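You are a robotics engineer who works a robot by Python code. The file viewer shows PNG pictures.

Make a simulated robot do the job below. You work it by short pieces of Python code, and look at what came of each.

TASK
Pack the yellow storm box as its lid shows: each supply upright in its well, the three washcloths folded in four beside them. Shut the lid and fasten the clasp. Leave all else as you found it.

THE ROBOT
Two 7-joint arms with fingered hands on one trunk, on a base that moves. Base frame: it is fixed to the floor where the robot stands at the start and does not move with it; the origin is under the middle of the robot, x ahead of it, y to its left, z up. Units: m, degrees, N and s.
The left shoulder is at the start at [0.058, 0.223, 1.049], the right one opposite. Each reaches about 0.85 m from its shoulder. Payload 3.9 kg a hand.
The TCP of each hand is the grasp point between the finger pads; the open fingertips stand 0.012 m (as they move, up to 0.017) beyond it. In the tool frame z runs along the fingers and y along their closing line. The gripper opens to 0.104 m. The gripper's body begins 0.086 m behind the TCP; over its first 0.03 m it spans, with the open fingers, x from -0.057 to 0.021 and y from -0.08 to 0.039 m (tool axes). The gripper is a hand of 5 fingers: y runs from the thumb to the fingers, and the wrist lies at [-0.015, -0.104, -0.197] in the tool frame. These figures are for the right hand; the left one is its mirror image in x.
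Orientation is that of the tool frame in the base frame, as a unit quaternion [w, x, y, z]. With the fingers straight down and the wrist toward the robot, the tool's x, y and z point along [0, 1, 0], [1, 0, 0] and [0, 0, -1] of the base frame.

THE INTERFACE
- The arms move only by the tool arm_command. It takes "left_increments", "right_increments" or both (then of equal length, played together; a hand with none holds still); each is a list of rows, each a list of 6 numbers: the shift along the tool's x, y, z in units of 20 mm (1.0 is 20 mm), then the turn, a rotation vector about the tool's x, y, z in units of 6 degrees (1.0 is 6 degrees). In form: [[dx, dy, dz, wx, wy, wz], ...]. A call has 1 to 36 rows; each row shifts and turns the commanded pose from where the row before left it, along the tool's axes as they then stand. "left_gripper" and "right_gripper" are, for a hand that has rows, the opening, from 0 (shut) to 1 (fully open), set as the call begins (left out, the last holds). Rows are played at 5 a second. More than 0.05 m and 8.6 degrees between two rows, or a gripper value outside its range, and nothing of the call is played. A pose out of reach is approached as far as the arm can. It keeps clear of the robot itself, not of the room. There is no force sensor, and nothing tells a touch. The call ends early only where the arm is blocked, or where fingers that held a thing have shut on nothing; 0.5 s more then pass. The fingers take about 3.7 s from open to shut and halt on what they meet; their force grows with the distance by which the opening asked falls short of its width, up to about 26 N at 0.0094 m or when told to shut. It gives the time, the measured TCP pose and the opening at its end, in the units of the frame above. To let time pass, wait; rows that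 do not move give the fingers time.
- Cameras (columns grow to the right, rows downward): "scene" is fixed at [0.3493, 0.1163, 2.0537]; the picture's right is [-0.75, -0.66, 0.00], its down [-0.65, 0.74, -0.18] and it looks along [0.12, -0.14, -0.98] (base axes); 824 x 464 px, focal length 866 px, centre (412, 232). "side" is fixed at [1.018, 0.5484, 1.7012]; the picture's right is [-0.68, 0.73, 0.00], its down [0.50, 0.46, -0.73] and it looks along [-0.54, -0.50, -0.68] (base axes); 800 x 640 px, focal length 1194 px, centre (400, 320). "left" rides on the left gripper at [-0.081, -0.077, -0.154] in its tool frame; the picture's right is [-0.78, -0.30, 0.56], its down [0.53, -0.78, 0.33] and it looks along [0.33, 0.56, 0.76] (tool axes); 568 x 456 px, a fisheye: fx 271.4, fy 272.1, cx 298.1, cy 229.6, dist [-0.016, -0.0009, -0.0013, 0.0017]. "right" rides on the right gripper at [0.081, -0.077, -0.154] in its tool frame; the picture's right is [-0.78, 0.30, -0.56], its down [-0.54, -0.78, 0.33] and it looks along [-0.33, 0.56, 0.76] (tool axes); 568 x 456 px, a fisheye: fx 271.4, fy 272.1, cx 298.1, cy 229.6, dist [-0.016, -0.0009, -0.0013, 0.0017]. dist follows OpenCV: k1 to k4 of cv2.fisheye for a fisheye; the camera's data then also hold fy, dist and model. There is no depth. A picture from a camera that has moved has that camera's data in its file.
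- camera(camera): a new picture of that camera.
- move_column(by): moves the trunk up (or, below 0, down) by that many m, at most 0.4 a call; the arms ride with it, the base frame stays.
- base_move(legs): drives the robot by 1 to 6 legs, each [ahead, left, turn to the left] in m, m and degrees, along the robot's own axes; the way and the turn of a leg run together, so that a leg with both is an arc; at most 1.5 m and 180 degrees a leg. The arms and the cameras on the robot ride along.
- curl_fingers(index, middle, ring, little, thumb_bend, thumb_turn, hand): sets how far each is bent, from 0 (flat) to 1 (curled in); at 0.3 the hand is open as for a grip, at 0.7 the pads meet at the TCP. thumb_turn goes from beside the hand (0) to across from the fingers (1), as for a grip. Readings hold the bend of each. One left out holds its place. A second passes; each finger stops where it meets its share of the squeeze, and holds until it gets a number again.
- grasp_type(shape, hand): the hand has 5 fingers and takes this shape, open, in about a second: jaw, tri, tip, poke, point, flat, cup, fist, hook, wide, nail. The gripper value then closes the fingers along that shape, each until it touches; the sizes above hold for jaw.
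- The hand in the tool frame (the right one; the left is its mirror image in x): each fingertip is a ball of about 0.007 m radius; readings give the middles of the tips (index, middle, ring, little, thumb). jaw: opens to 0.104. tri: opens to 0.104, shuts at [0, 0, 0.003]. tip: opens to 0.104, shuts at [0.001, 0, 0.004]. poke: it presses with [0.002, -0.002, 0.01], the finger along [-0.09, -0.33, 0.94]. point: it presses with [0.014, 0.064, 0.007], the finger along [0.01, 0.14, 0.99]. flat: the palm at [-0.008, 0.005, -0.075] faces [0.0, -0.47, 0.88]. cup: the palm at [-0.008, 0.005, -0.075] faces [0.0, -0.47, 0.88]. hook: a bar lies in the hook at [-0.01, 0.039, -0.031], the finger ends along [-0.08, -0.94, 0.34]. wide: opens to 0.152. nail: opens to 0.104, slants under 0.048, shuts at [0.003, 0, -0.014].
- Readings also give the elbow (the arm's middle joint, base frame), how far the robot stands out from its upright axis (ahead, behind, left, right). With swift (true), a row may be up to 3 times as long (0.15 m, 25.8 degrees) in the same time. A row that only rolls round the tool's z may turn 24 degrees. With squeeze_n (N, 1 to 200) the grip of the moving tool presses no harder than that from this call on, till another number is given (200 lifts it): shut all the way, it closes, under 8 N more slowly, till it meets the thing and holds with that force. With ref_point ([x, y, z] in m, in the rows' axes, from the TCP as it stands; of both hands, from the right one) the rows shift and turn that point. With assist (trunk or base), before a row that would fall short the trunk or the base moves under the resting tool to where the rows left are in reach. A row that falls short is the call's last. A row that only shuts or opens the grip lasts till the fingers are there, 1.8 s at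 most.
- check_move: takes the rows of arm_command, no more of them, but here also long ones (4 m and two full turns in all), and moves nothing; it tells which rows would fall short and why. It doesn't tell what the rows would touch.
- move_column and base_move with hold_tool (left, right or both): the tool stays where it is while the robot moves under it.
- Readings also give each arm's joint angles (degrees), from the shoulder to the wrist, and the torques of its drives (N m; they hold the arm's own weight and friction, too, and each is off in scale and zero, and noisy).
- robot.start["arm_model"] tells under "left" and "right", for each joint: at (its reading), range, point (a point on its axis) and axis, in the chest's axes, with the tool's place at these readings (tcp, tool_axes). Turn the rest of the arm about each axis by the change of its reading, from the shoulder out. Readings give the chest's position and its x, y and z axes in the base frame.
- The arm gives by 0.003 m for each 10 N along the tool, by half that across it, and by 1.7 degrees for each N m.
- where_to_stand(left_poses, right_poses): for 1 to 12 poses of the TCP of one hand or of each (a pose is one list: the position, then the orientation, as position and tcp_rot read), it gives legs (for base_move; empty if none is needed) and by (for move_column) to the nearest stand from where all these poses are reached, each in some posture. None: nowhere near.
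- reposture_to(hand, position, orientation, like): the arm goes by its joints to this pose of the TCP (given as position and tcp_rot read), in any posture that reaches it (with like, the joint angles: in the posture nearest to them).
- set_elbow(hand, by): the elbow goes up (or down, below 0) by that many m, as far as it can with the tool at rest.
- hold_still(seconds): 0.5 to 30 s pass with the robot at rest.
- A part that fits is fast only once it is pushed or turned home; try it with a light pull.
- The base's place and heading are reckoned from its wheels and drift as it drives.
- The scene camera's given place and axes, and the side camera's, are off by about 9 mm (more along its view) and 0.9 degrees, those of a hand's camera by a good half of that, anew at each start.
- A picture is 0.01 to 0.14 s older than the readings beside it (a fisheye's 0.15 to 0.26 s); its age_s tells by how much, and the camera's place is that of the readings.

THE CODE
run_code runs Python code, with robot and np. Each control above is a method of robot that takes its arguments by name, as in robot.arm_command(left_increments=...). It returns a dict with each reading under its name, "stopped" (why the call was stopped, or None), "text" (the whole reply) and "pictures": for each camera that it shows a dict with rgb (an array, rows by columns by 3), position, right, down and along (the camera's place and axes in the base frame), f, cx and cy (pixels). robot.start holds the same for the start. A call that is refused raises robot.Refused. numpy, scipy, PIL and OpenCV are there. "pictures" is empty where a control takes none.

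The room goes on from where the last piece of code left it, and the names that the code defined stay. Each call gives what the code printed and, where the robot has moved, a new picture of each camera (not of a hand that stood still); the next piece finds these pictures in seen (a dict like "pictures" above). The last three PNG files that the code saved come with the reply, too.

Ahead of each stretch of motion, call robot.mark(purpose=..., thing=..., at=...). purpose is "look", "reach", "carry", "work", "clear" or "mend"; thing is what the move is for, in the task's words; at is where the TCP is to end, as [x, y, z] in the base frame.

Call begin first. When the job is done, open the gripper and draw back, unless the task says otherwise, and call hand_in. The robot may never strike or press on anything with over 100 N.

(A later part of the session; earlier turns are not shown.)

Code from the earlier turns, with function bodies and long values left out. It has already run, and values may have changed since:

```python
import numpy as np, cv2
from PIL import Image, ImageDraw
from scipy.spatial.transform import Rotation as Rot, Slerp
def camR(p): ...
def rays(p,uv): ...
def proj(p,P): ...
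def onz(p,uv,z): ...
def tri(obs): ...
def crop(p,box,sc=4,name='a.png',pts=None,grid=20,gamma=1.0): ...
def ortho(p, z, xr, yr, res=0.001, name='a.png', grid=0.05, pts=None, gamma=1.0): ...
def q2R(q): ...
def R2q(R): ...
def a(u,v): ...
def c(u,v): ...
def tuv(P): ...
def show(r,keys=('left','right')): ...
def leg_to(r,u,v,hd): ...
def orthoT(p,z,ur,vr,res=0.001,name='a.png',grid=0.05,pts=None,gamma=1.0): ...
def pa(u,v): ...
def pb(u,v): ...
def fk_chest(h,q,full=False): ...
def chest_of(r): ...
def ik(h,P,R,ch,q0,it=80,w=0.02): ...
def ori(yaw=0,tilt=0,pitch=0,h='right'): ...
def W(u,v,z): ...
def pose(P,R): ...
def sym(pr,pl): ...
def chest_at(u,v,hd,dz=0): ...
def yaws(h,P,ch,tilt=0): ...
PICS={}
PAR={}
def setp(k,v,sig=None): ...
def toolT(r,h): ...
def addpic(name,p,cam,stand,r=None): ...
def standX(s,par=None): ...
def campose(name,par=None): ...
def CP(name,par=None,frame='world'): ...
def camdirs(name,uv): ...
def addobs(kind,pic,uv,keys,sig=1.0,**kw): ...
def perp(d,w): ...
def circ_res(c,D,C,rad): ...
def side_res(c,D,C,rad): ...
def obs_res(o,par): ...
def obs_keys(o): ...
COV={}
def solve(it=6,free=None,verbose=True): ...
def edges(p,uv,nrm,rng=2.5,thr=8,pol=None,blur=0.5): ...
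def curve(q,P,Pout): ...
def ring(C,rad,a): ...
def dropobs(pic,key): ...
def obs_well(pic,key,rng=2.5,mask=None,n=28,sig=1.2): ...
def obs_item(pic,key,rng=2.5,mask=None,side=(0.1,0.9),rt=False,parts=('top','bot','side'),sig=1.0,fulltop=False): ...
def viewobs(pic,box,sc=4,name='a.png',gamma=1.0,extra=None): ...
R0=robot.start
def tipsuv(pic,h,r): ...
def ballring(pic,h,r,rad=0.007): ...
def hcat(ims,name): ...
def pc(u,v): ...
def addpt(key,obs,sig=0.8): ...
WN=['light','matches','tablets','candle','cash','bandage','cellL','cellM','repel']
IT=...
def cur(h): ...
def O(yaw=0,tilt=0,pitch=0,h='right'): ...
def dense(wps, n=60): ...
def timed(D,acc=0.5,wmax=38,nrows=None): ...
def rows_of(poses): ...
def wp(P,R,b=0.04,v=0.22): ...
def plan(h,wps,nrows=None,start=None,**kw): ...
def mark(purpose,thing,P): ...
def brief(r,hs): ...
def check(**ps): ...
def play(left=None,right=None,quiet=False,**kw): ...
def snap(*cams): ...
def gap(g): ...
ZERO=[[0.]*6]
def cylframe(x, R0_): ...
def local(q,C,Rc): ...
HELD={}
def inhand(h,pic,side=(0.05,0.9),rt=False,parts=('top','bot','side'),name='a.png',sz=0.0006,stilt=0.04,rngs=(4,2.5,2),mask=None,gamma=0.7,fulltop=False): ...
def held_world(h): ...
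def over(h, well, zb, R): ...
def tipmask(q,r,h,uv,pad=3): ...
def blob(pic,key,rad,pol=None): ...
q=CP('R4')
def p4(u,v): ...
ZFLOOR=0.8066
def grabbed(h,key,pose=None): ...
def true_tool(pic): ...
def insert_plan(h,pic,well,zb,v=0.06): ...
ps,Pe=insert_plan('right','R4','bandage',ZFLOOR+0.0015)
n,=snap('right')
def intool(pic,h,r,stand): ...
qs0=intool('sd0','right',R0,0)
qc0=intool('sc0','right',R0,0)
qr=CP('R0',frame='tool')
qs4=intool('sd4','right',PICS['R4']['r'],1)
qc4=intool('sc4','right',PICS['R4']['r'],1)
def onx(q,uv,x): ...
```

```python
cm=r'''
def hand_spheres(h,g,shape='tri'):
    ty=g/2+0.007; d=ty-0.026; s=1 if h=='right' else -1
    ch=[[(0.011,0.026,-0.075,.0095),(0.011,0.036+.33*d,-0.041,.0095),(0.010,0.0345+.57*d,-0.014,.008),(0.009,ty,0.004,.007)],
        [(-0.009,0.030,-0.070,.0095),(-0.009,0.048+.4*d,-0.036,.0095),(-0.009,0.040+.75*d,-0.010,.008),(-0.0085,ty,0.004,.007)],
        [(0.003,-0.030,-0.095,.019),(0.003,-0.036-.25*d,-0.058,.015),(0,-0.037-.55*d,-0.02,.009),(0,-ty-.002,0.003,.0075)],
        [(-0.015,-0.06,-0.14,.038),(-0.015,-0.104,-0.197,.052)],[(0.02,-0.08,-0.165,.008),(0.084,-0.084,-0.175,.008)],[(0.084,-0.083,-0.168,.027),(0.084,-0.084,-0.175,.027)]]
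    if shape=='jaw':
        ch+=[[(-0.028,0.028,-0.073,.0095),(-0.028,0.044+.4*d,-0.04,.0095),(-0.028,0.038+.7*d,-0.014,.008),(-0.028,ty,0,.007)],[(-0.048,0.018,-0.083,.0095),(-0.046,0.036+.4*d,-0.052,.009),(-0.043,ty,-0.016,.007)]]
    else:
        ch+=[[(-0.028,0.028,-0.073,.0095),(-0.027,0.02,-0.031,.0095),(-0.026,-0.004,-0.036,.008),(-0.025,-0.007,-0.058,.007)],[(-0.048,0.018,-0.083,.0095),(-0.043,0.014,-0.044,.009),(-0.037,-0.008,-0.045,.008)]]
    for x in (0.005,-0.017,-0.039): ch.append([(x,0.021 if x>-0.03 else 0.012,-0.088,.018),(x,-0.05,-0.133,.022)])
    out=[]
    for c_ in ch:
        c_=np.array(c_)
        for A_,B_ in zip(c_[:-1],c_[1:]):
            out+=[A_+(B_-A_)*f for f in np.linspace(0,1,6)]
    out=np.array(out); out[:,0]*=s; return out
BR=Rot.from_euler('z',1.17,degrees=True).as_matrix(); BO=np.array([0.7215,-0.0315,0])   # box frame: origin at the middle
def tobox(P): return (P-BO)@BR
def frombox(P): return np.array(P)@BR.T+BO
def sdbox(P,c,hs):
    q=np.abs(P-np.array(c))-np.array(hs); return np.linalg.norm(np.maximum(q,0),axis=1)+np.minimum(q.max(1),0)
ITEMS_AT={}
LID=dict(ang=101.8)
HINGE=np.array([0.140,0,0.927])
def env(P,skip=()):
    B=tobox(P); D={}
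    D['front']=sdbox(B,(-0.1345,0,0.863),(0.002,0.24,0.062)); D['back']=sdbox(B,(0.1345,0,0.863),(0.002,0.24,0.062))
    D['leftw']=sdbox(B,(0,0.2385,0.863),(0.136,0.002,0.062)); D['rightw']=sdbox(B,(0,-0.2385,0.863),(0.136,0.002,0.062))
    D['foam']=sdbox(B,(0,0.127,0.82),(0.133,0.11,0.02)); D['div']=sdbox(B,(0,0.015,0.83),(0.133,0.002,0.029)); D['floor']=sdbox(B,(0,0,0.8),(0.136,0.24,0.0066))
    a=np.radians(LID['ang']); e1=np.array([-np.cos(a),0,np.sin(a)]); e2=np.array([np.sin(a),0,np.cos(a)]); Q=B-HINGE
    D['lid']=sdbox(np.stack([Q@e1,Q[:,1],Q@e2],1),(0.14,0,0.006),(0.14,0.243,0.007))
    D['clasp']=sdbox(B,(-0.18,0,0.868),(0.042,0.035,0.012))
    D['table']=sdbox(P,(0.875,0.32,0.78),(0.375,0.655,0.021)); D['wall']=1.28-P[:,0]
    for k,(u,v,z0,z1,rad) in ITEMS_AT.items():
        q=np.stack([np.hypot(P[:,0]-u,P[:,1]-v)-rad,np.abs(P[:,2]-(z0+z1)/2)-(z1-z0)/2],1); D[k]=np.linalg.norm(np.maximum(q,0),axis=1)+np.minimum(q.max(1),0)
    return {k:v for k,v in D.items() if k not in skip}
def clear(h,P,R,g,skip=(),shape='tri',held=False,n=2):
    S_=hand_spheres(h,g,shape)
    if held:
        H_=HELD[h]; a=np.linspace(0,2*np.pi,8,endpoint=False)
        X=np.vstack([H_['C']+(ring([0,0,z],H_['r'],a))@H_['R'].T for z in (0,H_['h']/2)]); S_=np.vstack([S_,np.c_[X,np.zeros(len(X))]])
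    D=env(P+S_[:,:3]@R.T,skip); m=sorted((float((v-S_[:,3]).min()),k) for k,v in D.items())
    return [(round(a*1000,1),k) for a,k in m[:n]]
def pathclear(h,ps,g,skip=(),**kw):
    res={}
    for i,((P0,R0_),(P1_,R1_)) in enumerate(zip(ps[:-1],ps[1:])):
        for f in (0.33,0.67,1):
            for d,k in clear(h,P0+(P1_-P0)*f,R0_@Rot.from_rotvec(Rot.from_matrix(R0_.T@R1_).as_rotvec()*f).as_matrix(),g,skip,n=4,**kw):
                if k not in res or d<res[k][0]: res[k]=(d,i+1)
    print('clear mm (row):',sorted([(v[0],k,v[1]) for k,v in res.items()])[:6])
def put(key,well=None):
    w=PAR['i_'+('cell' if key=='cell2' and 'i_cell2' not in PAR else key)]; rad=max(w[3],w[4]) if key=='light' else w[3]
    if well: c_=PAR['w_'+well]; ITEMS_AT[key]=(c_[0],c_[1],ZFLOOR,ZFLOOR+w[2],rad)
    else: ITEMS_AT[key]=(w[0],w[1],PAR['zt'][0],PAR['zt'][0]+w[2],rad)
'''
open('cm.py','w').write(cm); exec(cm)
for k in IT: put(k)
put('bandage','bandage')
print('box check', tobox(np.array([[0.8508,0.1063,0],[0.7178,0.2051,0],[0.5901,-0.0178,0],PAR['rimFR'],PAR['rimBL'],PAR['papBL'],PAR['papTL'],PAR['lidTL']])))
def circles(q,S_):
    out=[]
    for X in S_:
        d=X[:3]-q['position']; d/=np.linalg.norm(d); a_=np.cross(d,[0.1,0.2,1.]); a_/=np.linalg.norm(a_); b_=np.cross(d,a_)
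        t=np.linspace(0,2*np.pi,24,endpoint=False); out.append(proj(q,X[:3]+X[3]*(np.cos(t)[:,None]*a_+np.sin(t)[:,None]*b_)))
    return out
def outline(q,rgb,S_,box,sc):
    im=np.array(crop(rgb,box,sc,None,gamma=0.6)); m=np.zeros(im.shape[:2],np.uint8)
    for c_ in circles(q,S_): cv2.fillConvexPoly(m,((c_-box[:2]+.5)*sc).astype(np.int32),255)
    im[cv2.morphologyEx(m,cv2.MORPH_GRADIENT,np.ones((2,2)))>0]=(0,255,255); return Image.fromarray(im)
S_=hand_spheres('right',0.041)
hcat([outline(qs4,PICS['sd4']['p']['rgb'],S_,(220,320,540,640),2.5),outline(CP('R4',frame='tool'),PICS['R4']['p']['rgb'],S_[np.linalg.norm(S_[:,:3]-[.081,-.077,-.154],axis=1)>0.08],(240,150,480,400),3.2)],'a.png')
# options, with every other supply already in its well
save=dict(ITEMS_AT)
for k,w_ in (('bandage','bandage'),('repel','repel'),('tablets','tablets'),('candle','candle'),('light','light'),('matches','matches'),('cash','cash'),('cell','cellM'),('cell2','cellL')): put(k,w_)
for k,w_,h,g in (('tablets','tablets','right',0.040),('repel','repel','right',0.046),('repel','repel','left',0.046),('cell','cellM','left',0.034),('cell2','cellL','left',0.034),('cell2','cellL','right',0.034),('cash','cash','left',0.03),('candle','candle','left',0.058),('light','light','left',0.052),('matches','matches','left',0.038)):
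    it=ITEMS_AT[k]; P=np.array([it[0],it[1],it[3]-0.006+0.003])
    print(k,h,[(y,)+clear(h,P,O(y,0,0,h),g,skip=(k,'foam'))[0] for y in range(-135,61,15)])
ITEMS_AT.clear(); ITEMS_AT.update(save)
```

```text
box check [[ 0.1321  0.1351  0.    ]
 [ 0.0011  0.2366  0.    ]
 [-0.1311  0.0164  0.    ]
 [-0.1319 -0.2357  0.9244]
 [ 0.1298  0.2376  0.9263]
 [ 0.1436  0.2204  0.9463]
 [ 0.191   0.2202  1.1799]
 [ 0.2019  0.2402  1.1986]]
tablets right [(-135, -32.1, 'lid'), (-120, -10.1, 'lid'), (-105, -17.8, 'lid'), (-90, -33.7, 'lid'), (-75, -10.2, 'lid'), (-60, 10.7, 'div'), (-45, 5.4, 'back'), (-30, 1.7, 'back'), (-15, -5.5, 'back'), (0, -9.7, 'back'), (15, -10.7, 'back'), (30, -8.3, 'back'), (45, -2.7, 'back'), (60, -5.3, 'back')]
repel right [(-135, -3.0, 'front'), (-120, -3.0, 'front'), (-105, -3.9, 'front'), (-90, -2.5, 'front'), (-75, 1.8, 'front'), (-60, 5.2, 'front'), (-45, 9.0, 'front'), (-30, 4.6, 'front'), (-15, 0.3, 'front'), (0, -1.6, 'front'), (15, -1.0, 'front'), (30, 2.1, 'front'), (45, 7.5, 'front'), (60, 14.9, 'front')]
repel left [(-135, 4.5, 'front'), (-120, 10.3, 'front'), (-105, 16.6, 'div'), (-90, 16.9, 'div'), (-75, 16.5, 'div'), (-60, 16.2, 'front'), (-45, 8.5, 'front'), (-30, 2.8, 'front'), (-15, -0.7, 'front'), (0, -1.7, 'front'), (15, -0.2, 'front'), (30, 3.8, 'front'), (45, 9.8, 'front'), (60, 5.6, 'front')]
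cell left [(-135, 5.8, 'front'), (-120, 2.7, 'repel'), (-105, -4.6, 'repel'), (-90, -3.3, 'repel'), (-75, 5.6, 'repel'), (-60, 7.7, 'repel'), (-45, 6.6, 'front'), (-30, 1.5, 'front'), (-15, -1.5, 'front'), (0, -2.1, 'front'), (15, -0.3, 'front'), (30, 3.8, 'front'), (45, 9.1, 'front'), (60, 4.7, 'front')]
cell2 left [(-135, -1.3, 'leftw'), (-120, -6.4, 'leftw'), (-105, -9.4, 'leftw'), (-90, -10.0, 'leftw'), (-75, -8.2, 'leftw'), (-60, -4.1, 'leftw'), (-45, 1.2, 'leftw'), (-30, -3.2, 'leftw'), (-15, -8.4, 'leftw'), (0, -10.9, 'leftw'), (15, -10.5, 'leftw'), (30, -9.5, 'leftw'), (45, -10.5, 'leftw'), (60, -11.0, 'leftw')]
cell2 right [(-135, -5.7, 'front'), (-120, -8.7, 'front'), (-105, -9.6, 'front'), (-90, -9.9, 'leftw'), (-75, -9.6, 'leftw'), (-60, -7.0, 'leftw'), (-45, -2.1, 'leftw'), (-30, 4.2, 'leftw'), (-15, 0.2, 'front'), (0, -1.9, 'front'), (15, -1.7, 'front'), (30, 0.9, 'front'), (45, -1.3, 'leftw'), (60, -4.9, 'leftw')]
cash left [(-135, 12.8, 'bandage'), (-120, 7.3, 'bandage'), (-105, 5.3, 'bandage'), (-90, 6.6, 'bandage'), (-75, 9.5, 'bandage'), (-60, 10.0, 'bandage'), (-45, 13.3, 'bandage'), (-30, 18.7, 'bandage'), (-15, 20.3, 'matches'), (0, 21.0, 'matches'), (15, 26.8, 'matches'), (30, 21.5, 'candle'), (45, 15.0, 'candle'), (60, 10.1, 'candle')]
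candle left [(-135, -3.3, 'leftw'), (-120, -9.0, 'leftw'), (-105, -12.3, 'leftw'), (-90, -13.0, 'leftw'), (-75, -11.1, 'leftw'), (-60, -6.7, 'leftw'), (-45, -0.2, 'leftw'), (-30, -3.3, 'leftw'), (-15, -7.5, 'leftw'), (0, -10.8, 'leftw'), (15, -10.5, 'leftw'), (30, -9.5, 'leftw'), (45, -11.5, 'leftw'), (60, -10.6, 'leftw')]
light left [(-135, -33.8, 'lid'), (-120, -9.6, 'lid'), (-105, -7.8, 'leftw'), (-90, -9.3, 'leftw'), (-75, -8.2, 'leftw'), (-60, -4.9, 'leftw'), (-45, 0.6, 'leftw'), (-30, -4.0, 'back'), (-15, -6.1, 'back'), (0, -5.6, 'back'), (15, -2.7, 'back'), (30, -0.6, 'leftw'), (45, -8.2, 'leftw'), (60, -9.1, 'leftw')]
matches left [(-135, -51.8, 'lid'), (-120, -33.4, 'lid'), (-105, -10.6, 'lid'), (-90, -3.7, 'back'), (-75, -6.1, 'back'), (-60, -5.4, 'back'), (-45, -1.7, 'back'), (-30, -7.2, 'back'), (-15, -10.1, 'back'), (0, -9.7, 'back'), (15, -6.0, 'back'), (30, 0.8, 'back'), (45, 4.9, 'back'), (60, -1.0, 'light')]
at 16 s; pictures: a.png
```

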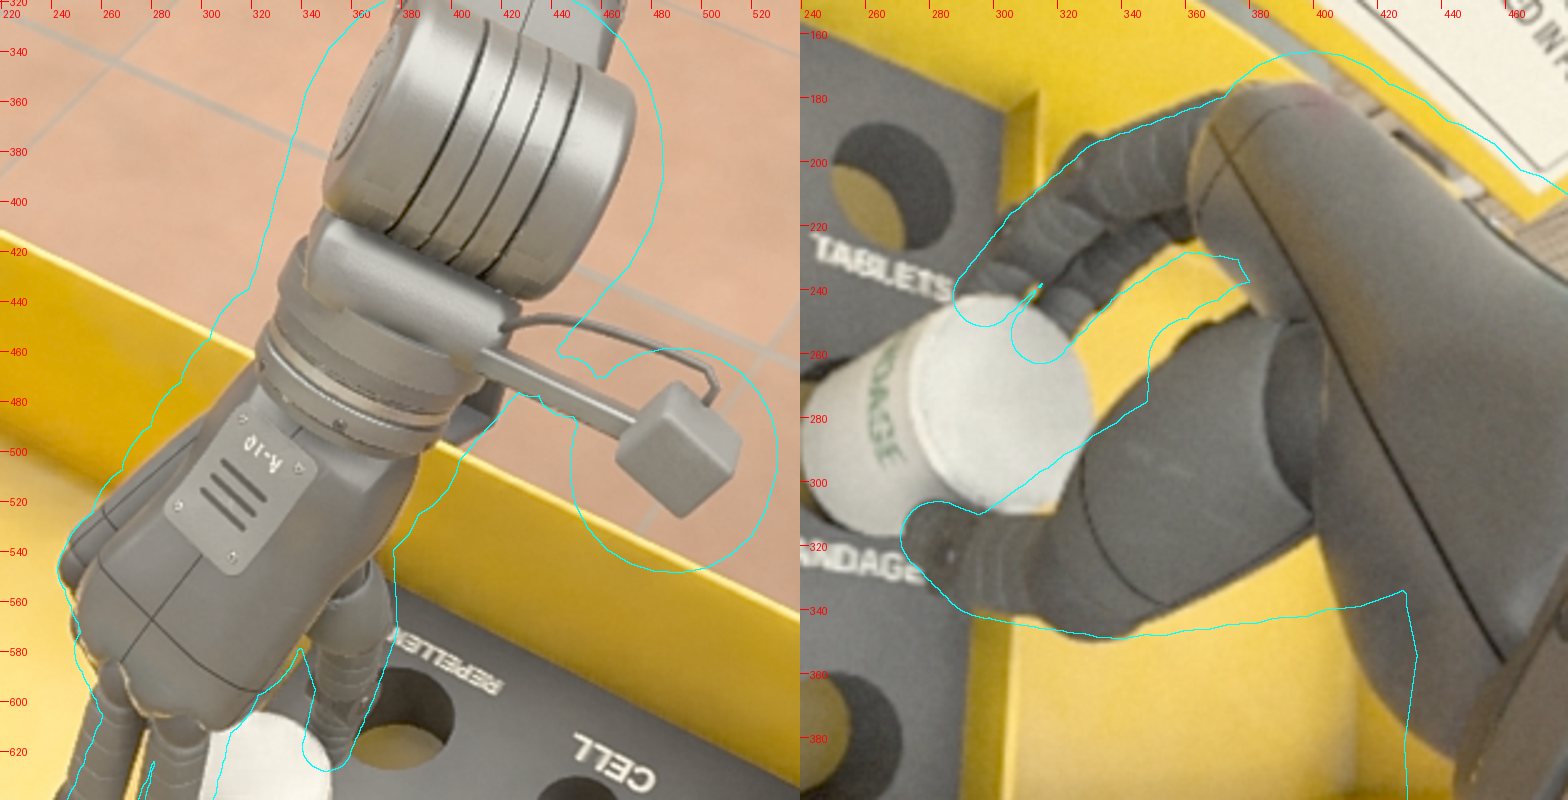

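```python
cm=cm.replace("(-0.015,-0.06,-0.14,.038),(-0.015,-0.104,-0.197,.052)","(-0.015,-0.06,-0.14,.036),(-0.015,-0.104,-0.197,.048)").replace("(0.084,-0.083,-0.168,.027),(0.084,-0.084,-0.175,.027)","(0.084,-0.083,-0.166,.021),(0.084,-0.084,-0.172,.021)")
save=dict(ITEMS_AT); exec(cm); ITEMS_AT.update(save)
for k,w_ in (('bandage','bandage'),('repel','repel'),('tablets','tablets'),('candle','candle'),('light','light'),('matches','matches'),('cash','cash'),('cell','cellM'),('cell2','cellL')): put(k,w_)
full=dict(ITEMS_AT)
for k,h,g in (('cell','left',0.034),('cell2','left',0.034),('candle','left',0.058),('light','left',0.052),('matches','left',0.038),('matches','right',0.038)):
    it=full[k]; P=np.array([it[0],it[1],it[3]-0.006+0.003]); print(k,h)
    for tl,pt in ((0,0),(10,0),(-10,0),(-15,0),(-20,0),(20,0),(30,0),(0,10),(0,-10),(0,15),(-10,-10),(-10,10),(10,10)):
        res=sorted([(clear(h,P,O(y,tl,pt,h),g,skip=(k,'foam'))[0],y) for y in range(-135,31,5)],reverse=True)
        s_='   tilt %d pitch %d: %s'%(tl,pt,res[:2])
        if k=='matches' and h=='left':
            ITEMS_AT.clear(); ITEMS_AT.update(save); ITEMS_AT.pop('repel'); it2=save[k]; P2=np.array([it2[0],it2[1],it2[3]-0.006])
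            res=sorted([(clear(h,P2,O(y,tl,pt,h),0.045,skip=(k,))[0],y) for y in range(-135,31,5)],reverse=True); s_+='  PICK %s'%res[:2]
            ITEMS_AT.clear(); ITEMS_AT.update(full)
        print(s_)
ITEMS_AT.clear(); ITEMS_AT.update(save)
w=PAR['i_tablets']; q=CP('R2'); a_=np.linspace(0,2*np.pi,40)
pts=np.vstack([proj(q,ring([w[0],w[1],PAR['zt'][0]+w[2]-dz],rr,a_)) for dz,rr in ((0,w[4]),(0.014,w[4]),(0.022,w[3]))])
hcat([crop(PICS['R2']['p'],(0,135,90,240),8,None,gamma=0.5),crop(PICS['R2']['p'],(0,135,90,240),8,None,pts,gamma=0.5)],'a.png')
```

```text
cell left
   tilt 0 pitch 0: [((9.2, 'repel'), -55), ((8.6, 'front'), -50)]
   tilt 10 pitch 0: [((16.4, 'repel'), -50), ((14.3, 'repel'), -55)]
   tilt -10 pitch 0: [((8.6, 'front'), 30), ((6.2, 'front'), 25)]
   tilt -15 pitch 0: [((10.5, 'front'), 30), ((8.2, 'front'), 25)]
   tilt -20 pitch 0: [((11.3, 'front'), 30), ((9.4, 'front'), 25)]
   tilt 20 pitch 0: [((18.8, 'repel'), -50), ((18.4, 'leftw'), -45)]
   tilt 30 pitch 0: [((5.2, 'leftw'), -60), ((4.9, 'cash'), -90)]
   tilt 0 pitch 10: [((12.4, 'repel'), -130), ((12.2, 'repel'), -70)]
   tilt 0 pitch -10: [((12.7, 'front'), -40), ((11.6, 'front'), -35)]
   tilt 0 pitch 15: [((14.1, 'repel'), -130), ((12.9, 'front'), -135)]
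   tilt -10 pitch -10: [((13.7, 'front'), 30), ((12.1, 'front'), 25)]
   tilt -10 pitch 10: [((9.8, 'front'), -115), ((8.5, 'front'), -120)]
   tilt 10 pitch 10: [((15.5, 'repel'), -60), ((14.3, 'repel'), -65)]
cell2 left
   tilt 0 pitch 0: [((1.2, 'leftw'), -45), ((-0.2, 'leftw'), -50)]
   tilt 10 pitch 0: [((6.1, 'leftw'), -135), ((3.5, 'leftw'), -130)]
   tilt -10 pitch 0: [((0.7, 'leftw'), -60), ((-0.3, 'front'), -55)]
   tilt -15 pitch 0: [((-0.4, 'leftw'), 10), ((-0.7, 'front'), 5)]
   tilt -20 pitch 0: [((3.6, 'leftw'), 15), ((3.0, 'leftw'), 20)]
   tilt 20 pitch 0: [((11.6, 'leftw'), -135), ((9.0, 'leftw'), -130)]
   tilt 30 pitch 0: [((10.1, 'cell'), -130), ((9.9, 'cell'), -135)]
   tilt 0 pitch 10: [((-5.6, 'leftw'), -40), ((-7.5, 'front'), -35)]
   tilt 0 pitch -10: [((6.9, 'leftw'), -45), ((6.7, 'leftw'), -50)]
   tilt 0 pitch 15: [((-10.9, 'front'), -40), ((-12.3, 'leftw'), -90)]
   tilt -10 pitch -10: [((7.1, 'front'), -55), ((6.5, 'front'), -50)]
   tilt -10 pitch 10: [((-1.5, 'leftw'), 30), ((-4.3, 'front'), 25)]
   tilt 10 pitch 10: [((-1.4, 'leftw'), -135), ((-4.7, 'leftw'), -130)]
candle left
   tilt 0 pitch 0: [((-0.2, 'leftw'), -45), ((-0.6, 'leftw'), -40)]
   tilt 10 pitch 0: [((4.0, 'leftw'), -135), ((1.2, 'leftw'), -130)]
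   tilt -10 pitch 0: [((5.7, 'leftw'), -40), ((4.7, 'leftw'), -35)]
   tilt -15 pitch 0: [((8.4, 'leftw'), -35), ((7.8, 'leftw'), -30)]
   tilt -20 pitch 0: [((11.8, 'leftw'), -30), ((11.6, 'leftw'), -25)]
   tilt 20 pitch 0: [((-4.3, 'lid'), -115), ((-5.6, 'leftw'), -110)]
   tilt 30 pitch 0: [((-9.2, 'light'), -100), ((-10.5, 'leftw'), 10)]
   tilt 0 pitch 10: [((-5.6, 'leftw'), -40), ((-6.6, 'leftw'), -35)]
   tilt 0 pitch -10: [((4.6, 'leftw'), -40), ((4.1, 'leftw'), -135)]
   tilt 0 pitch 15: [((-7.9, 'leftw'), 30), ((-8.5, 'leftw'), -40)]
   tilt -10 pitch -10: [((9.5, 'leftw'), -35), ((8.5, 'leftw'), -40)]
   tilt -10 pitch 10: [((0.4, 'leftw'), -40), ((0.2, 'leftw'), -15)]
   tilt 10 pitch 10: [((-6.4, 'leftw'), -10), ((-6.8, 'leftw'), -130)]
light left
   tilt 0 pitch 0: [((0.7, 'back'), 25), ((0.6, 'leftw'), -45)]
   tilt 10 pitch 0: [((0.1, 'leftw'), 25), ((-0.6, 'back'), 20)]
   tilt -10 pitch 0: [((2.4, 'leftw'), -45), ((1.1, 'back'), -40)]
   tilt -15 pitch 0: [((3.2, 'leftw'), -45), ((1.8, 'back'), -40)]
   tilt -20 pitch 0: [((4.0, 'leftw'), -45), ((2.5, 'back'), -40)]
   tilt 20 pitch 0: [((-2.4, 'leftw'), 20), ((-2.4, 'leftw'), 15)]
   tilt 30 pitch 0: [((-7.6, 'leftw'), 25), ((-7.7, 'leftw'), 20)]
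   tilt 0 pitch 10: [((4.7, 'back'), 25), ((3.4, 'back'), 20)]
   tilt 0 pitch -10: [((0.1, 'back'), -50), ((-0.2, 'leftw'), -55)]
   tilt 0 pitch 15: [((6.3, 'back'), 25), ((6.0, 'back'), 20)]
   tilt -10 pitch -10: [((2.9, 'leftw'), -135), ((2.5, 'back'), -50)]
   tilt -10 pitch 10: [((3.7, 'back'), -35), ((3.5, 'back'), 30)]
   tilt 10 pitch 10: [((3.6, 'back'), 20), ((1.8, 'leftw'), 25)]
matches left
   tilt 0 pitch 0: [((0.8, 'back'), 30), ((-0.5, 'back'), -100)]  PICK [((37.0, 'lid'), -95), ((37.0, 'lid'), -100)]
   tilt 10 pitch 0: [((-7.2, 'light'), 30), ((-7.6, 'back'), -40)]  PICK [((54.4, 'lid'), -90), ((53.8, 'lid'), -85)]
   tilt -10 pitch 0: [((4.2, 'back'), -50), ((3.6, 'back'), -80)]  PICK [((21.5, 'lid'), -100), ((21.3, 'lid'), -105)]
   tilt -15 pitch 0: [((8.6, 'back'), -50), ((8.1, 'back'), -55)]  PICK [((14.2, 'lid'), -105), ((14.1, 'lid'), -100)]
   tilt -20 pitch 0: [((10.9, 'tablets'), -50), ((9.6, 'tablets'), -55)]  PICK [((10.8, 'lid'), -135), ((9.0, 'lid'), -130)]
   tilt 20 pitch 0: [((-10.4, 'back'), -10), ((-11.0, 'back'), -35)]  PICK [((56.0, 'table'), -80), ((56.0, 'table'), -85)]
   tilt 30 pitch 0: [((-11.3, 'back'), -20), ((-11.4, 'back'), -25)]  PICK [((55.0, 'table'), -60), ((55.0, 'table'), -65)]
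   tilt 0 pitch 10: [((6.6, 'light'), 30), ((4.6, 'back'), 25)]  PICK [((39.9, 'lid'), -95), ((39.5, 'lid'), -100)]
   tilt 0 pitch -10: [((1.1, 'lid'), -110), ((0.9, 'tablets'), -105)]  PICK [((33.0, 'lid'), -100), ((32.8, 'lid'), -95)]
   tilt 0 pitch 15: [((9.2, 'back'), 30), ((7.2, 'light'), 25)]  PICK [((41.8, 'lid'), -110), ((41.7, 'lid'), -115)]
   tilt -10 pitch -10: [((11.1, 'lid'), -130), ((9.1, 'tablets'), -125)]  PICK [((15.9, 'lid'), -110), ((15.6, 'lid'), -105)]
   tilt -10 pitch 10: [((9.6, 'back'), -50), ((9.2, 'back'), -45)]  PICK [((29.3, 'lid'), -135), ((28.1, 'lid'), -130)]
   tilt 10 pitch 10: [((-0.2, 'light'), 30), ((-2.9, 'back'), -45)]  PICK [((53.9, 'table'), -80), ((53.9, 'table'), -85)]
matches right
   tilt 0 pitch 0: [((9.3, 'back'), -55), ((8.1, 'light'), -60)]
   tilt 10 pitch 0: [((10.8, 'back'), -45), ((10.5, 'tablets'), -50)]
   tilt -10 pitch 0: [((3.5, 'back'), -55), ((1.9, 'back'), -50)]
   tilt -15 pitch 0: [((0.5, 'back'), -55), ((-0.7, 'back'), -50)]
   tilt -20 pitch 0: [((-1.7, 'back'), 30), ((-2.4, 'light'), -60)]
   tilt 20 pitch 0: [((11.3, 'tablets'), -45), ((11.0, 'back'), -40)]
   tilt 30 pitch 0: [((8.6, 'tablets'), -45), ((7.2, 'tablets'), -40)]
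   tilt 0 pitch 10: [((10.9, 'back'), -45), ((9.7, 'back'), -40)]
   tilt 0 pitch -10: [((5.7, 'back'), -55), ((4.5, 'tablets'), -60)]
   tilt 0 pitch 15: [((11.4, 'light'), -45), ((11.1, 'back'), -40)]
   tilt -10 pitch -10: [((-2.2, 'back'), -50), ((-3.7, 'back'), -45)]
   tilt -10 pitch 10: [((5.2, 'back'), -45), ((4.7, 'back'), -40)]
   tilt 10 pitch 10: [((14.0, 'tablets'), -50), ((13.5, 'back'), -45)]
at 16 s; pictures: a.png
```

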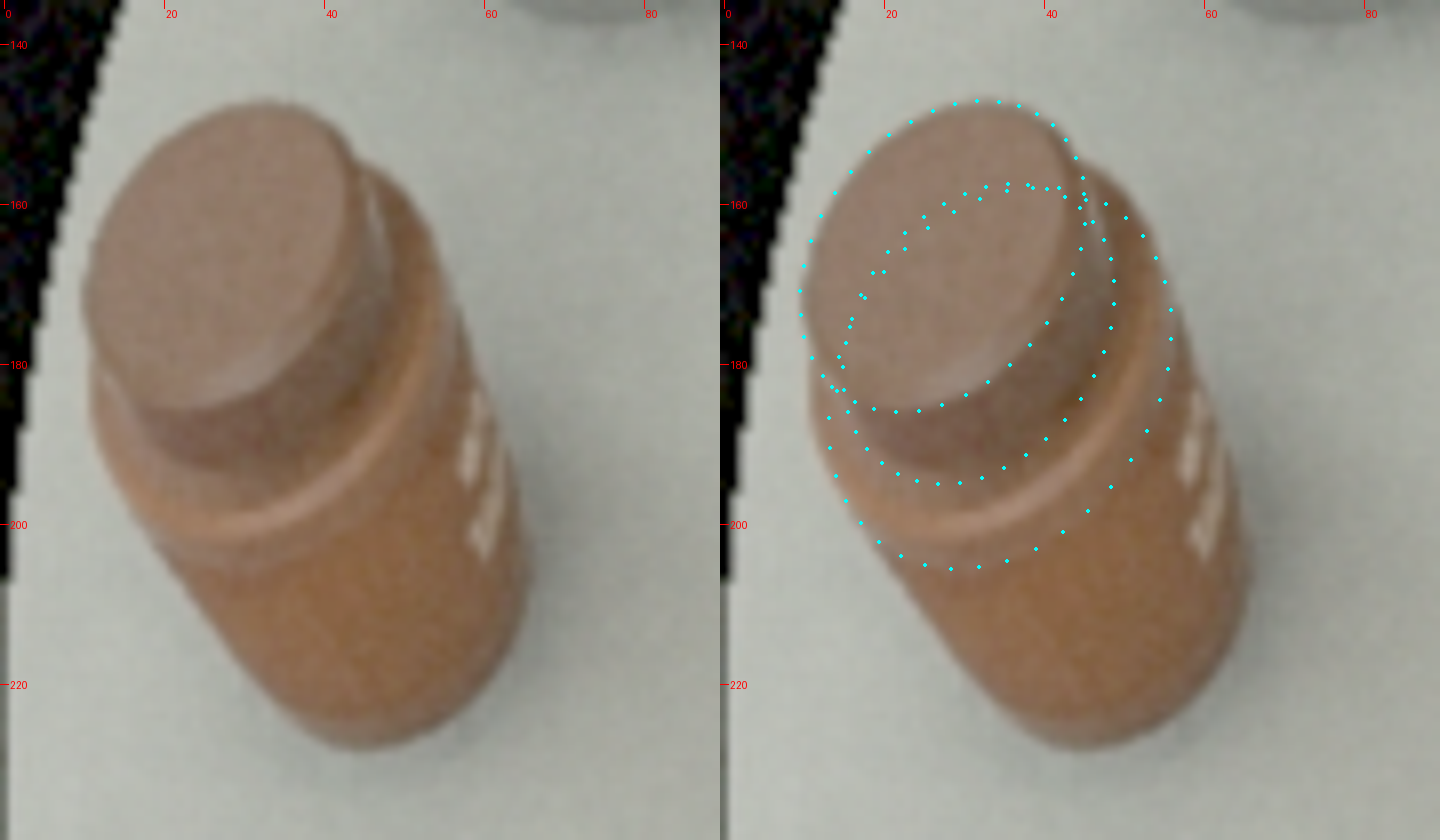

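```python
P0,R0_=cur('right'); mark('clear','bandage',P0+[0,0,0.1])
r=play(right=ZERO,right_gripper=gap(0.058),quiet=True)
w=PAR['i_tablets']; zt=PAR['zt'][0]; pre=np.array([w[0],w[1],zt+w[2]+0.035])
ps=plan('right',[wp(P0+[0,0.0,0.135],R0_,0.06,0.2),wp([0.77,0.30,0.99],O(10),0.1),wp(pre+[-0.005,-0.01,0.055],O(25),0.05),wp(pre,O(25),0,0.15)])
pathclear('right',ps,0.058); t=check(right=ps)
if 'every row is in reach' in t:
    mark('reach','tablets',pre); r=play(right=ps)
    n,=snap('right')
    for rep in range(2):
        obs_item(n,'i_tablets',rng=3 if rep==0 else 2,side=(0.1,0.65),rt=True); obs_item(n,'i_candle',rng=2); obs_item(n,'i_light',rng=3,side=(0.1,0.6),rt=True); obs_item(n,'i_cell',rng=3); solve(2)
    for k in ('i_tablets','i_candle','i_light','i_cell','zt','cam_right','pic_'+n): print(k,PAR[k],COV[k])
    viewobs(n,(0,0,400,380),3.5,'a.png')
```

```text
clear mm (row): [(6.9, 'bandage', 1), (11.8, 'foam', 1), (15.0, 'div', 1), (27.9, 'tablets', 18), (45.2, 'floor', 1), (55.1, 'leftw', 9)]
check: every row is in reach
right fingertips at the last pose, as now bent (base frame): [[0.79, 0.716, 0.905], [0.8, 0.702, 0.905], [0.775, 0.663, 0.966], [0.781, 0.653, 0.972], [0.736, 0.666, 0.906]]
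t 22.3 stopped None chest z 1.059
 right [0.8835 0.5287 0.9086] y [0.908 0.419 0.002] z [ 0.001  0.002 -1.   ] gap 0.0577 J [101.0, 5.3, -80.6, 57.4, -111.7, 65.7, -150.2] elbow [0.59 0.25 1.06]
pics ['R6']
rms px 0.3170808341794129 n 1674.365452837723
rms px 0.3107096295993973 n 1679.8029897933993
i_tablets [0.8829 0.5293 0.0724 0.0209 0.0162] [0.0009 0.0006 0.0009 0.0002 0.0004]
i_candle [0.9755 0.5776 0.0571 0.0248 0.025 ] [0.0011 0.0007 0.0007 0.0002 0.003 ]
i_light [1.1551 0.5927 0.1086 0.016  0.022 ] [0.0017 0.0008 0.0008 0.0003 0.0008]
i_cell [1.1498 0.7824 0.0474 0.0127 0.013 ] [0.0018 0.0012 0.0009 0.0003 0.003 ]
zt [0.8002] [0.0014]
cam_right [ 0.0001  0.0022  0.0004  0.0028  0.0002 -0.001 ] [0.0006 0.0006 0.001  0.0017 0.0017 0.0014]
pic_R6 [-0.0004 -0.0001  0.0005  0.0002 -0.0009  0.0001] [0.0004 0.0004 0.0004 0.0011 0.0011 0.001 ]
at 22 s; pictures: scene, right, side, a.png
```

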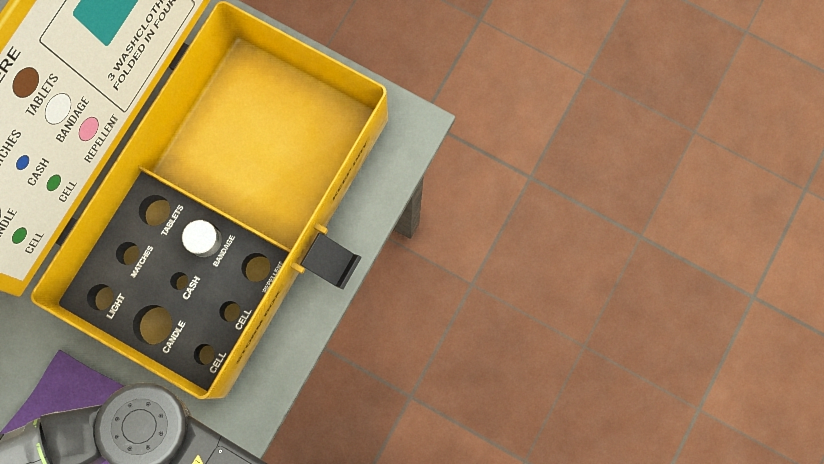

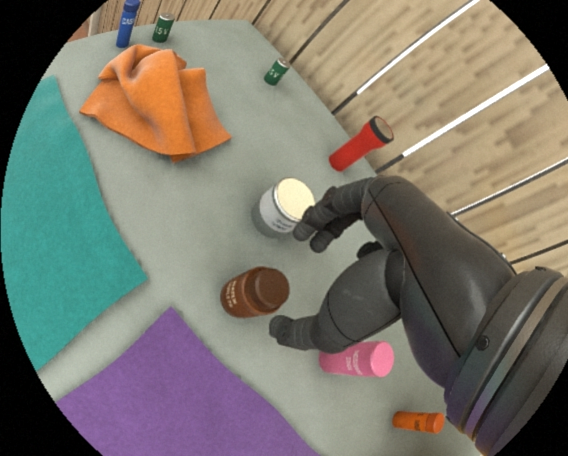

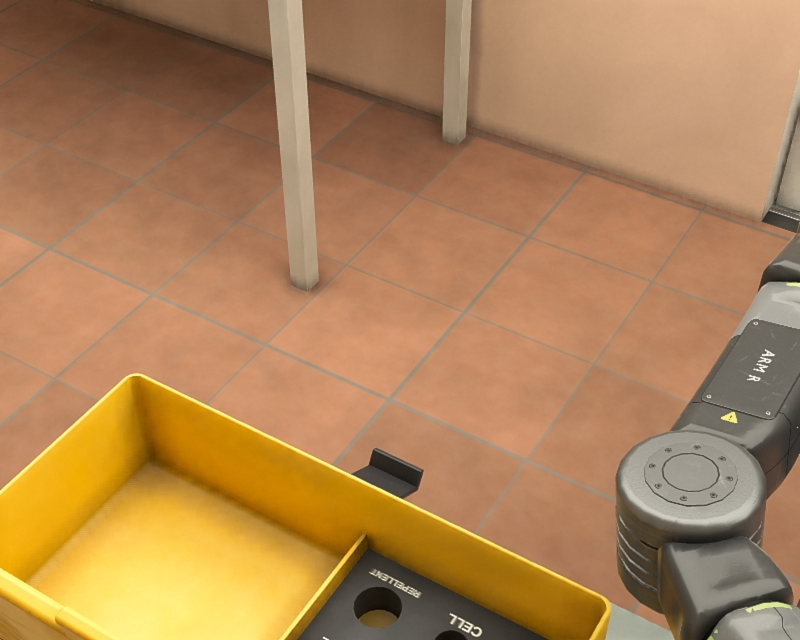

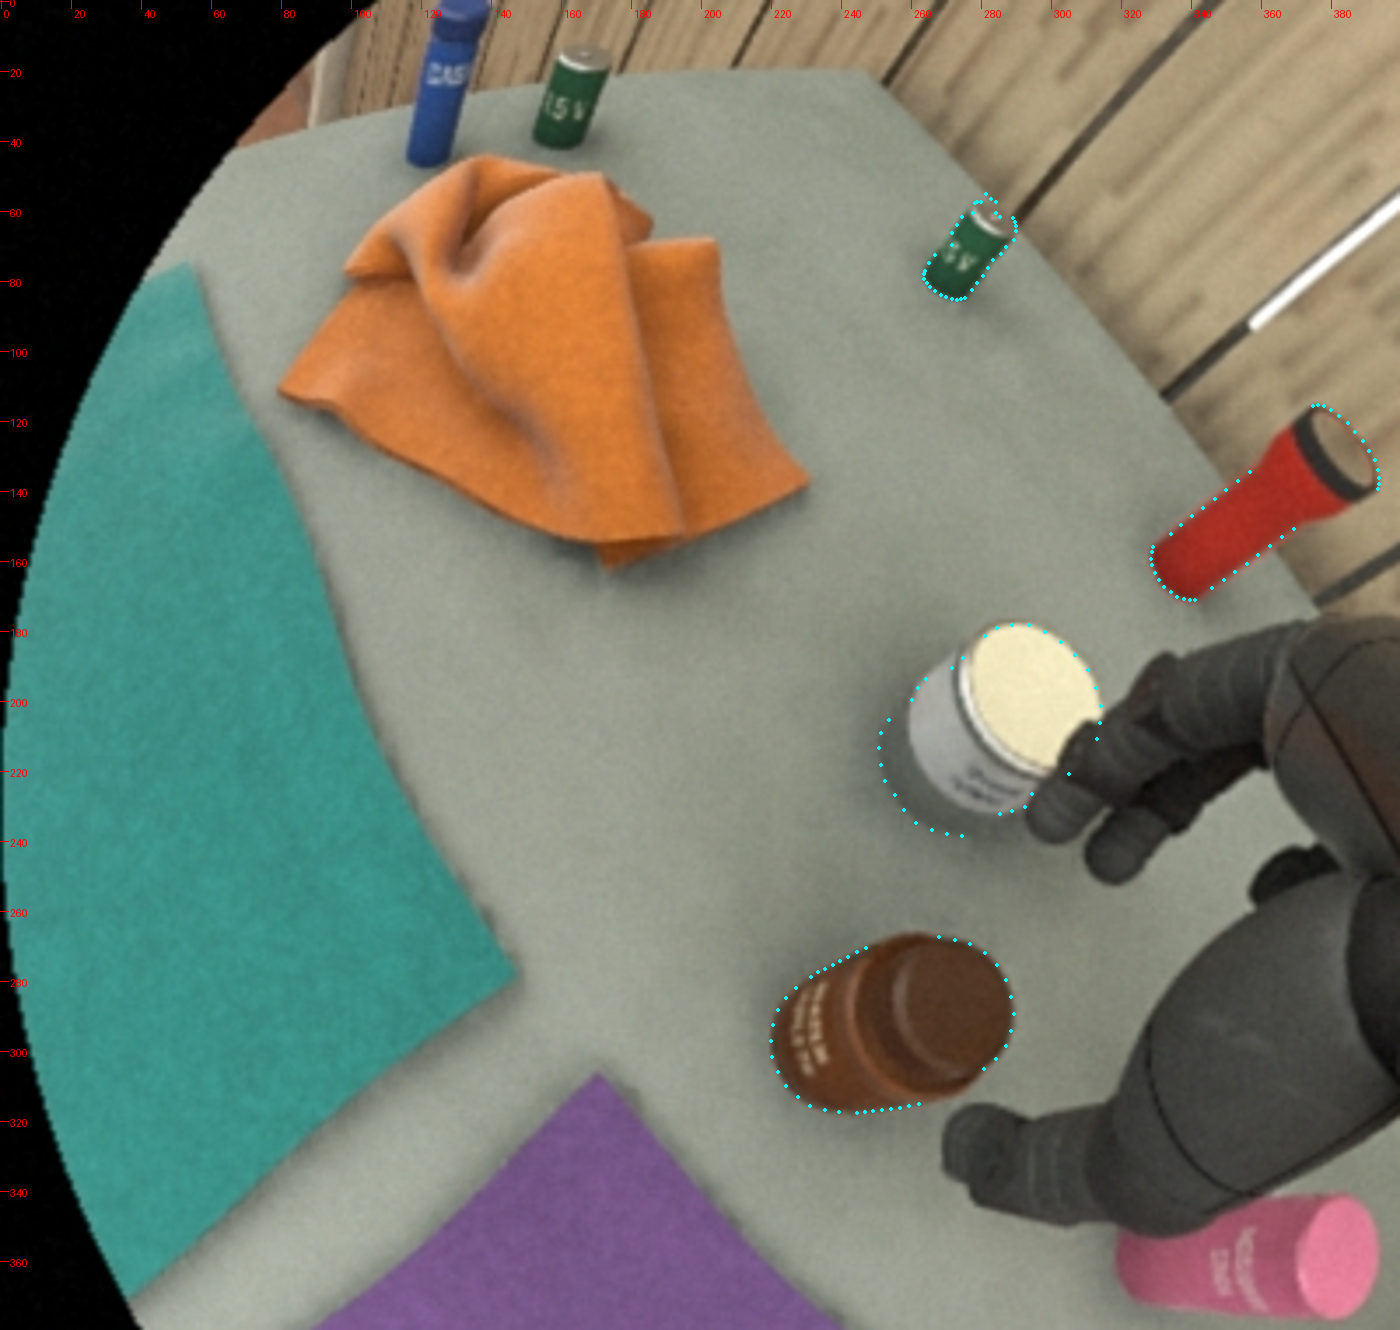

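```python
q=CP('R6'); zt=PAR['zt'][0]
P=onz(q,(558/3.5-.5,133/3.5-.5),zt); setp('i_cell2',(P[0],P[1],0.0475,0.0127,0.0127),[.03,.03,.001,.0003,.003])
P=onz(q,(428/3.5-.5,154/3.5-.5),zt); setp('i_cash',(P[0],P[1],0.08,0.0105,0.0125),[.03,.03,.015,.002,.003])
for rep in range(3):
    obs_item('R6','i_cell2',rng=3 if rep==0 else 2); obs_item('R6','i_cash',rng=3 if rep==0 else 2,side=(0.1,0.7),parts=('bot','side'))
    obs_item('R6','i_matches',rng=3 if rep==0 else 2,side=(0.1,0.6),rt=True,mask=lambda uv,P:uv[:,0]<443)
    obs_item('R6','i_repel',rng=2,mask=lambda uv,P:uv[:,1]>354)
    solve(2,verbose=False)
for k in ('i_cell2','i_cash','i_matches','i_repel','i_tablets','zt','zf','w_tablets'): print(k,PAR[k],COV[k])
for k in ('cell2','cash','matches'): put(k)
hcat([viewobs('R6',(100,0,190,60),9,None),viewobs('R6',(380,390,470,450),9,None)],'b.png')
w=PAR['i_tablets']; zt=PAR['zt'][0]
G=np.array([w[0],w[1],zt+w[2]-0.0045])
mark('reach','tablets',G)
r=play(right=plan('right',[wp(G,O(25),0,0.1)],start=true_tool('R6')),right_gripper=gap(0.048))
r=play(right=ZERO,right_gripper=0,squeeze_n=8)
print(G,r['right_fingertips'])
grabbed('right','tablets')
n,=snap('right'); inhand('right',n,side=(0.05,0.65),rt=True)
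```

```text
i_cell2 [0.9973 0.9291 0.0474 0.0128 0.0127] [0.0016 0.0019 0.0007 0.0002 0.003 ]
i_cash [0.931  0.9311 0.08   0.0105 0.0125] [0.0014 0.0021 0.015  0.0005 0.003 ]
i_matches [0.9421 0.2158 0.0764 0.0145 0.0149] [0.0011 0.0011 0.0011 0.0003 0.001 ]
i_repel [0.9239 0.3976 0.0819 0.0187 0.0185] [0.001  0.0007 0.0007 0.0002 0.003 ]
i_tablets [0.8829 0.5293 0.0725 0.0209 0.0162] [0.0009 0.0006 0.0008 0.0002 0.0004]
zt [0.8] [0.0014]
zf [0.8401] [0.0012]
w_tablets [0.8046 0.0271 0.0223] [0.001  0.001  0.0002]
t 23.4 stopped None chest z 1.059
 right [0.882  0.5292 0.8677] y [ 0.904  0.427 -0.002] z [-0.001 -0.002 -1.   ] gap 0.0468 J [97.4, 5.8, -82.5, 58.6, -113.8, 62.4, -149.1] elbow [0.59 0.24 1.04]
t 25.2 stopped None chest z 1.059
 right [0.8823 0.5291 0.8683] y [ 0.904  0.427 -0.002] z [-0.001 -0.002 -1.   ] gap 0.0274 J [97.5, 5.8, -82.4, 58.5, -113.8, 62.4, -149.1] elbow [0.59 0.24 1.04]
[0.8829 0.5293 0.8681] [[0.0096, 0.0178, 0.0039], [-0.0086, 0.0199, 0.0032], [-0.0252, -0.0065, -0.0601], [-0.0362, -0.0085, -0.0657], [0.001, -0.0234, 0.0027]]
pics ['R7']
inhand bottom [0.0004 0.0005 0.0682] top [ 0.0006 -0.0002 -0.0044] moved [ 0.0004 -0.0003 -0.0001] tilt deg [-0.   -0.45] r 0.0211 rms 0.16 {'top': 24, 'bot': 18, 'side': 17}
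at 25 s; pictures: scene, right, side, b.png, a.png
```

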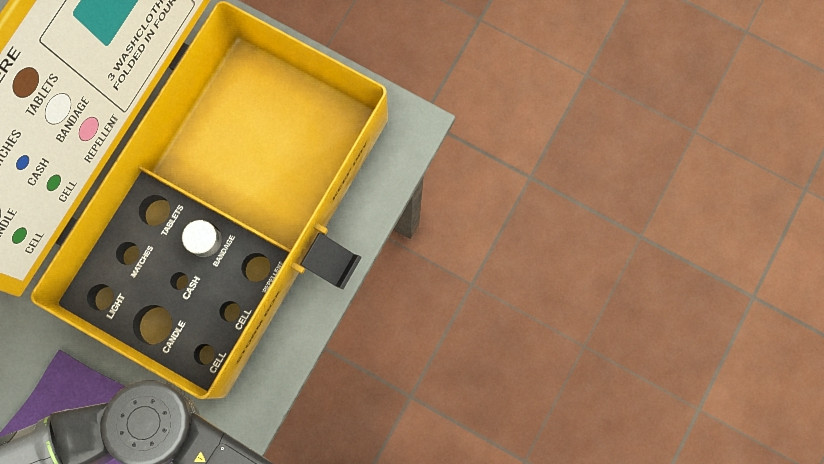

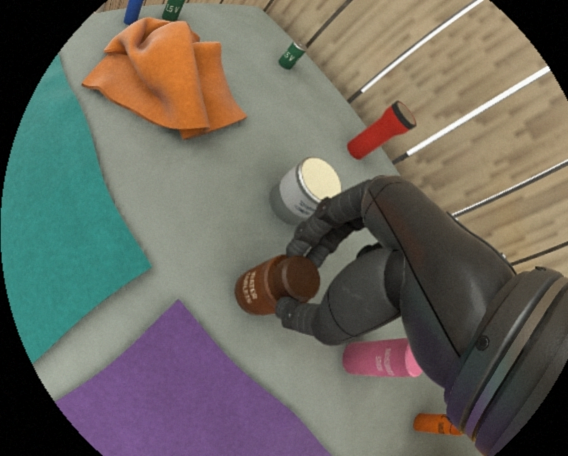

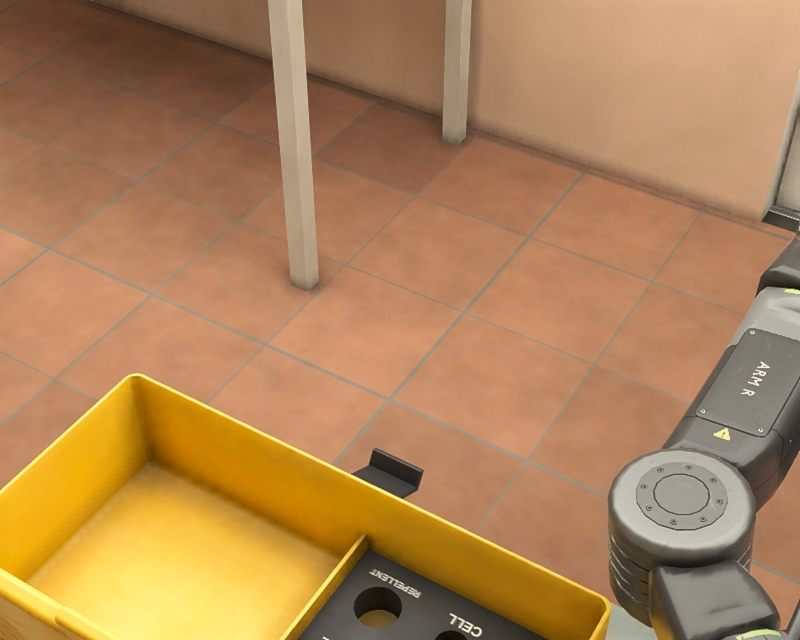

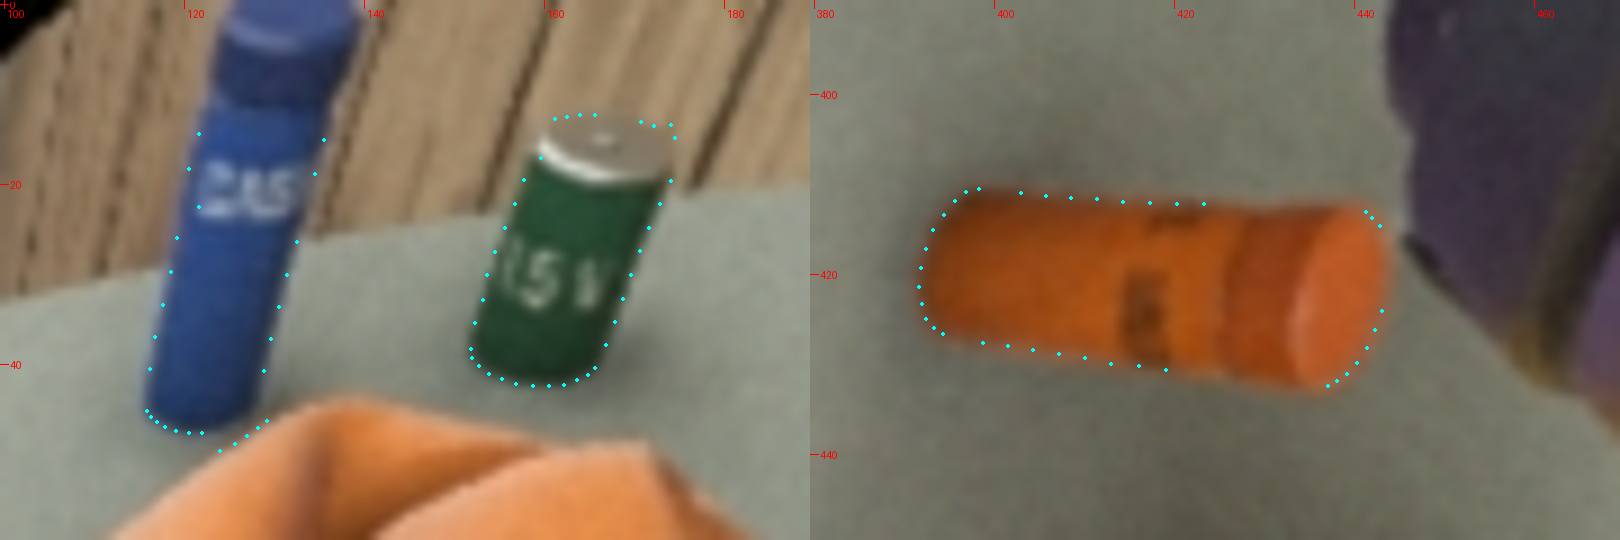

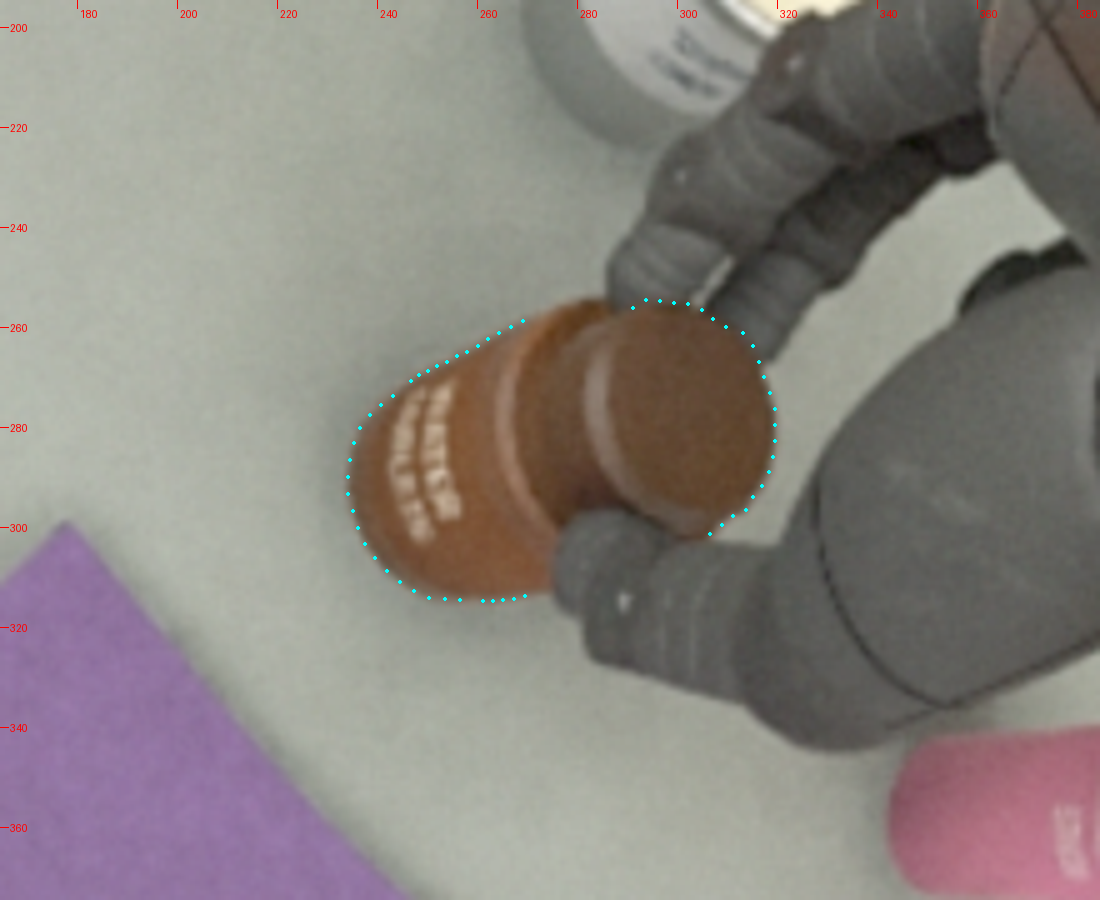

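```python
ITEMS_AT.pop('tablets',None)
zf=PAR['zf'][0]
Ph,Rh=over('right','tablets',zf+0.014,O(-55))
P0,R0_=cur('right')
ps=plan('right',[wp(P0+[0,0,0.08],R0_,0.05,0.18),wp([0.77,0.30,1.03],O(-10),0.1),wp([Ph[0]-0.012,Ph[1]+0.005,1.025],Rh,0.07),wp(Ph,Rh,0,0.15)])
pathclear('right',ps,0.03,held=True); t=check(right=ps)
if 'every row is in reach' in t:
    mark('carry','tablets',Ph); r=play(right=ps)
    n,=snap('right'); inhand('right',n,side=(0.05,0.65),rt=True,stilt=0.02)
    crop(PICS[n]['p'],(60,120,420,440),3,'b.png',gamma=0.6)
```

```text
clear mm (row): [(3.0, 'table', 1), (14.1, 'foam', 18), (16.9, 'back', 18), (19.2, 'div', 18), (22.0, 'lid', 18), (34.5, 'leftw', 11)]
check: every row is in reach
right fingertips at the last pose, as now bent (base frame): [[0.803, 0.174, 0.917], [0.793, 0.16, 0.917], [0.762, 0.166, 0.982], [0.754, 0.159, 0.988], [0.768, 0.196, 0.919]]
t 29.9 stopped None chest z 1.059
 right [0.8041 0.026  0.9214] y [ 0.574 -0.819 -0.008] z [-0.004  0.007 -1.   ] gap 0.0246 J [104.5, 58.2, -84.8, 83.9, -124.5, 92.3, -102.8] elbow [ 0.45 -0.01  1.07]
pics ['R8']
inhand bottom [ 0.0046 -0.0041  0.0682] top [ 0.001  -0.0004 -0.0041] moved [ 0.0046 -0.0048 -0.    ] tilt deg [1.26 3.97] r 0.0213 rms 0.27 {'top': 20, 'bot': 16, 'side': 17}
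at 30 s; pictures: scene, right, side, a.png, b.png
```

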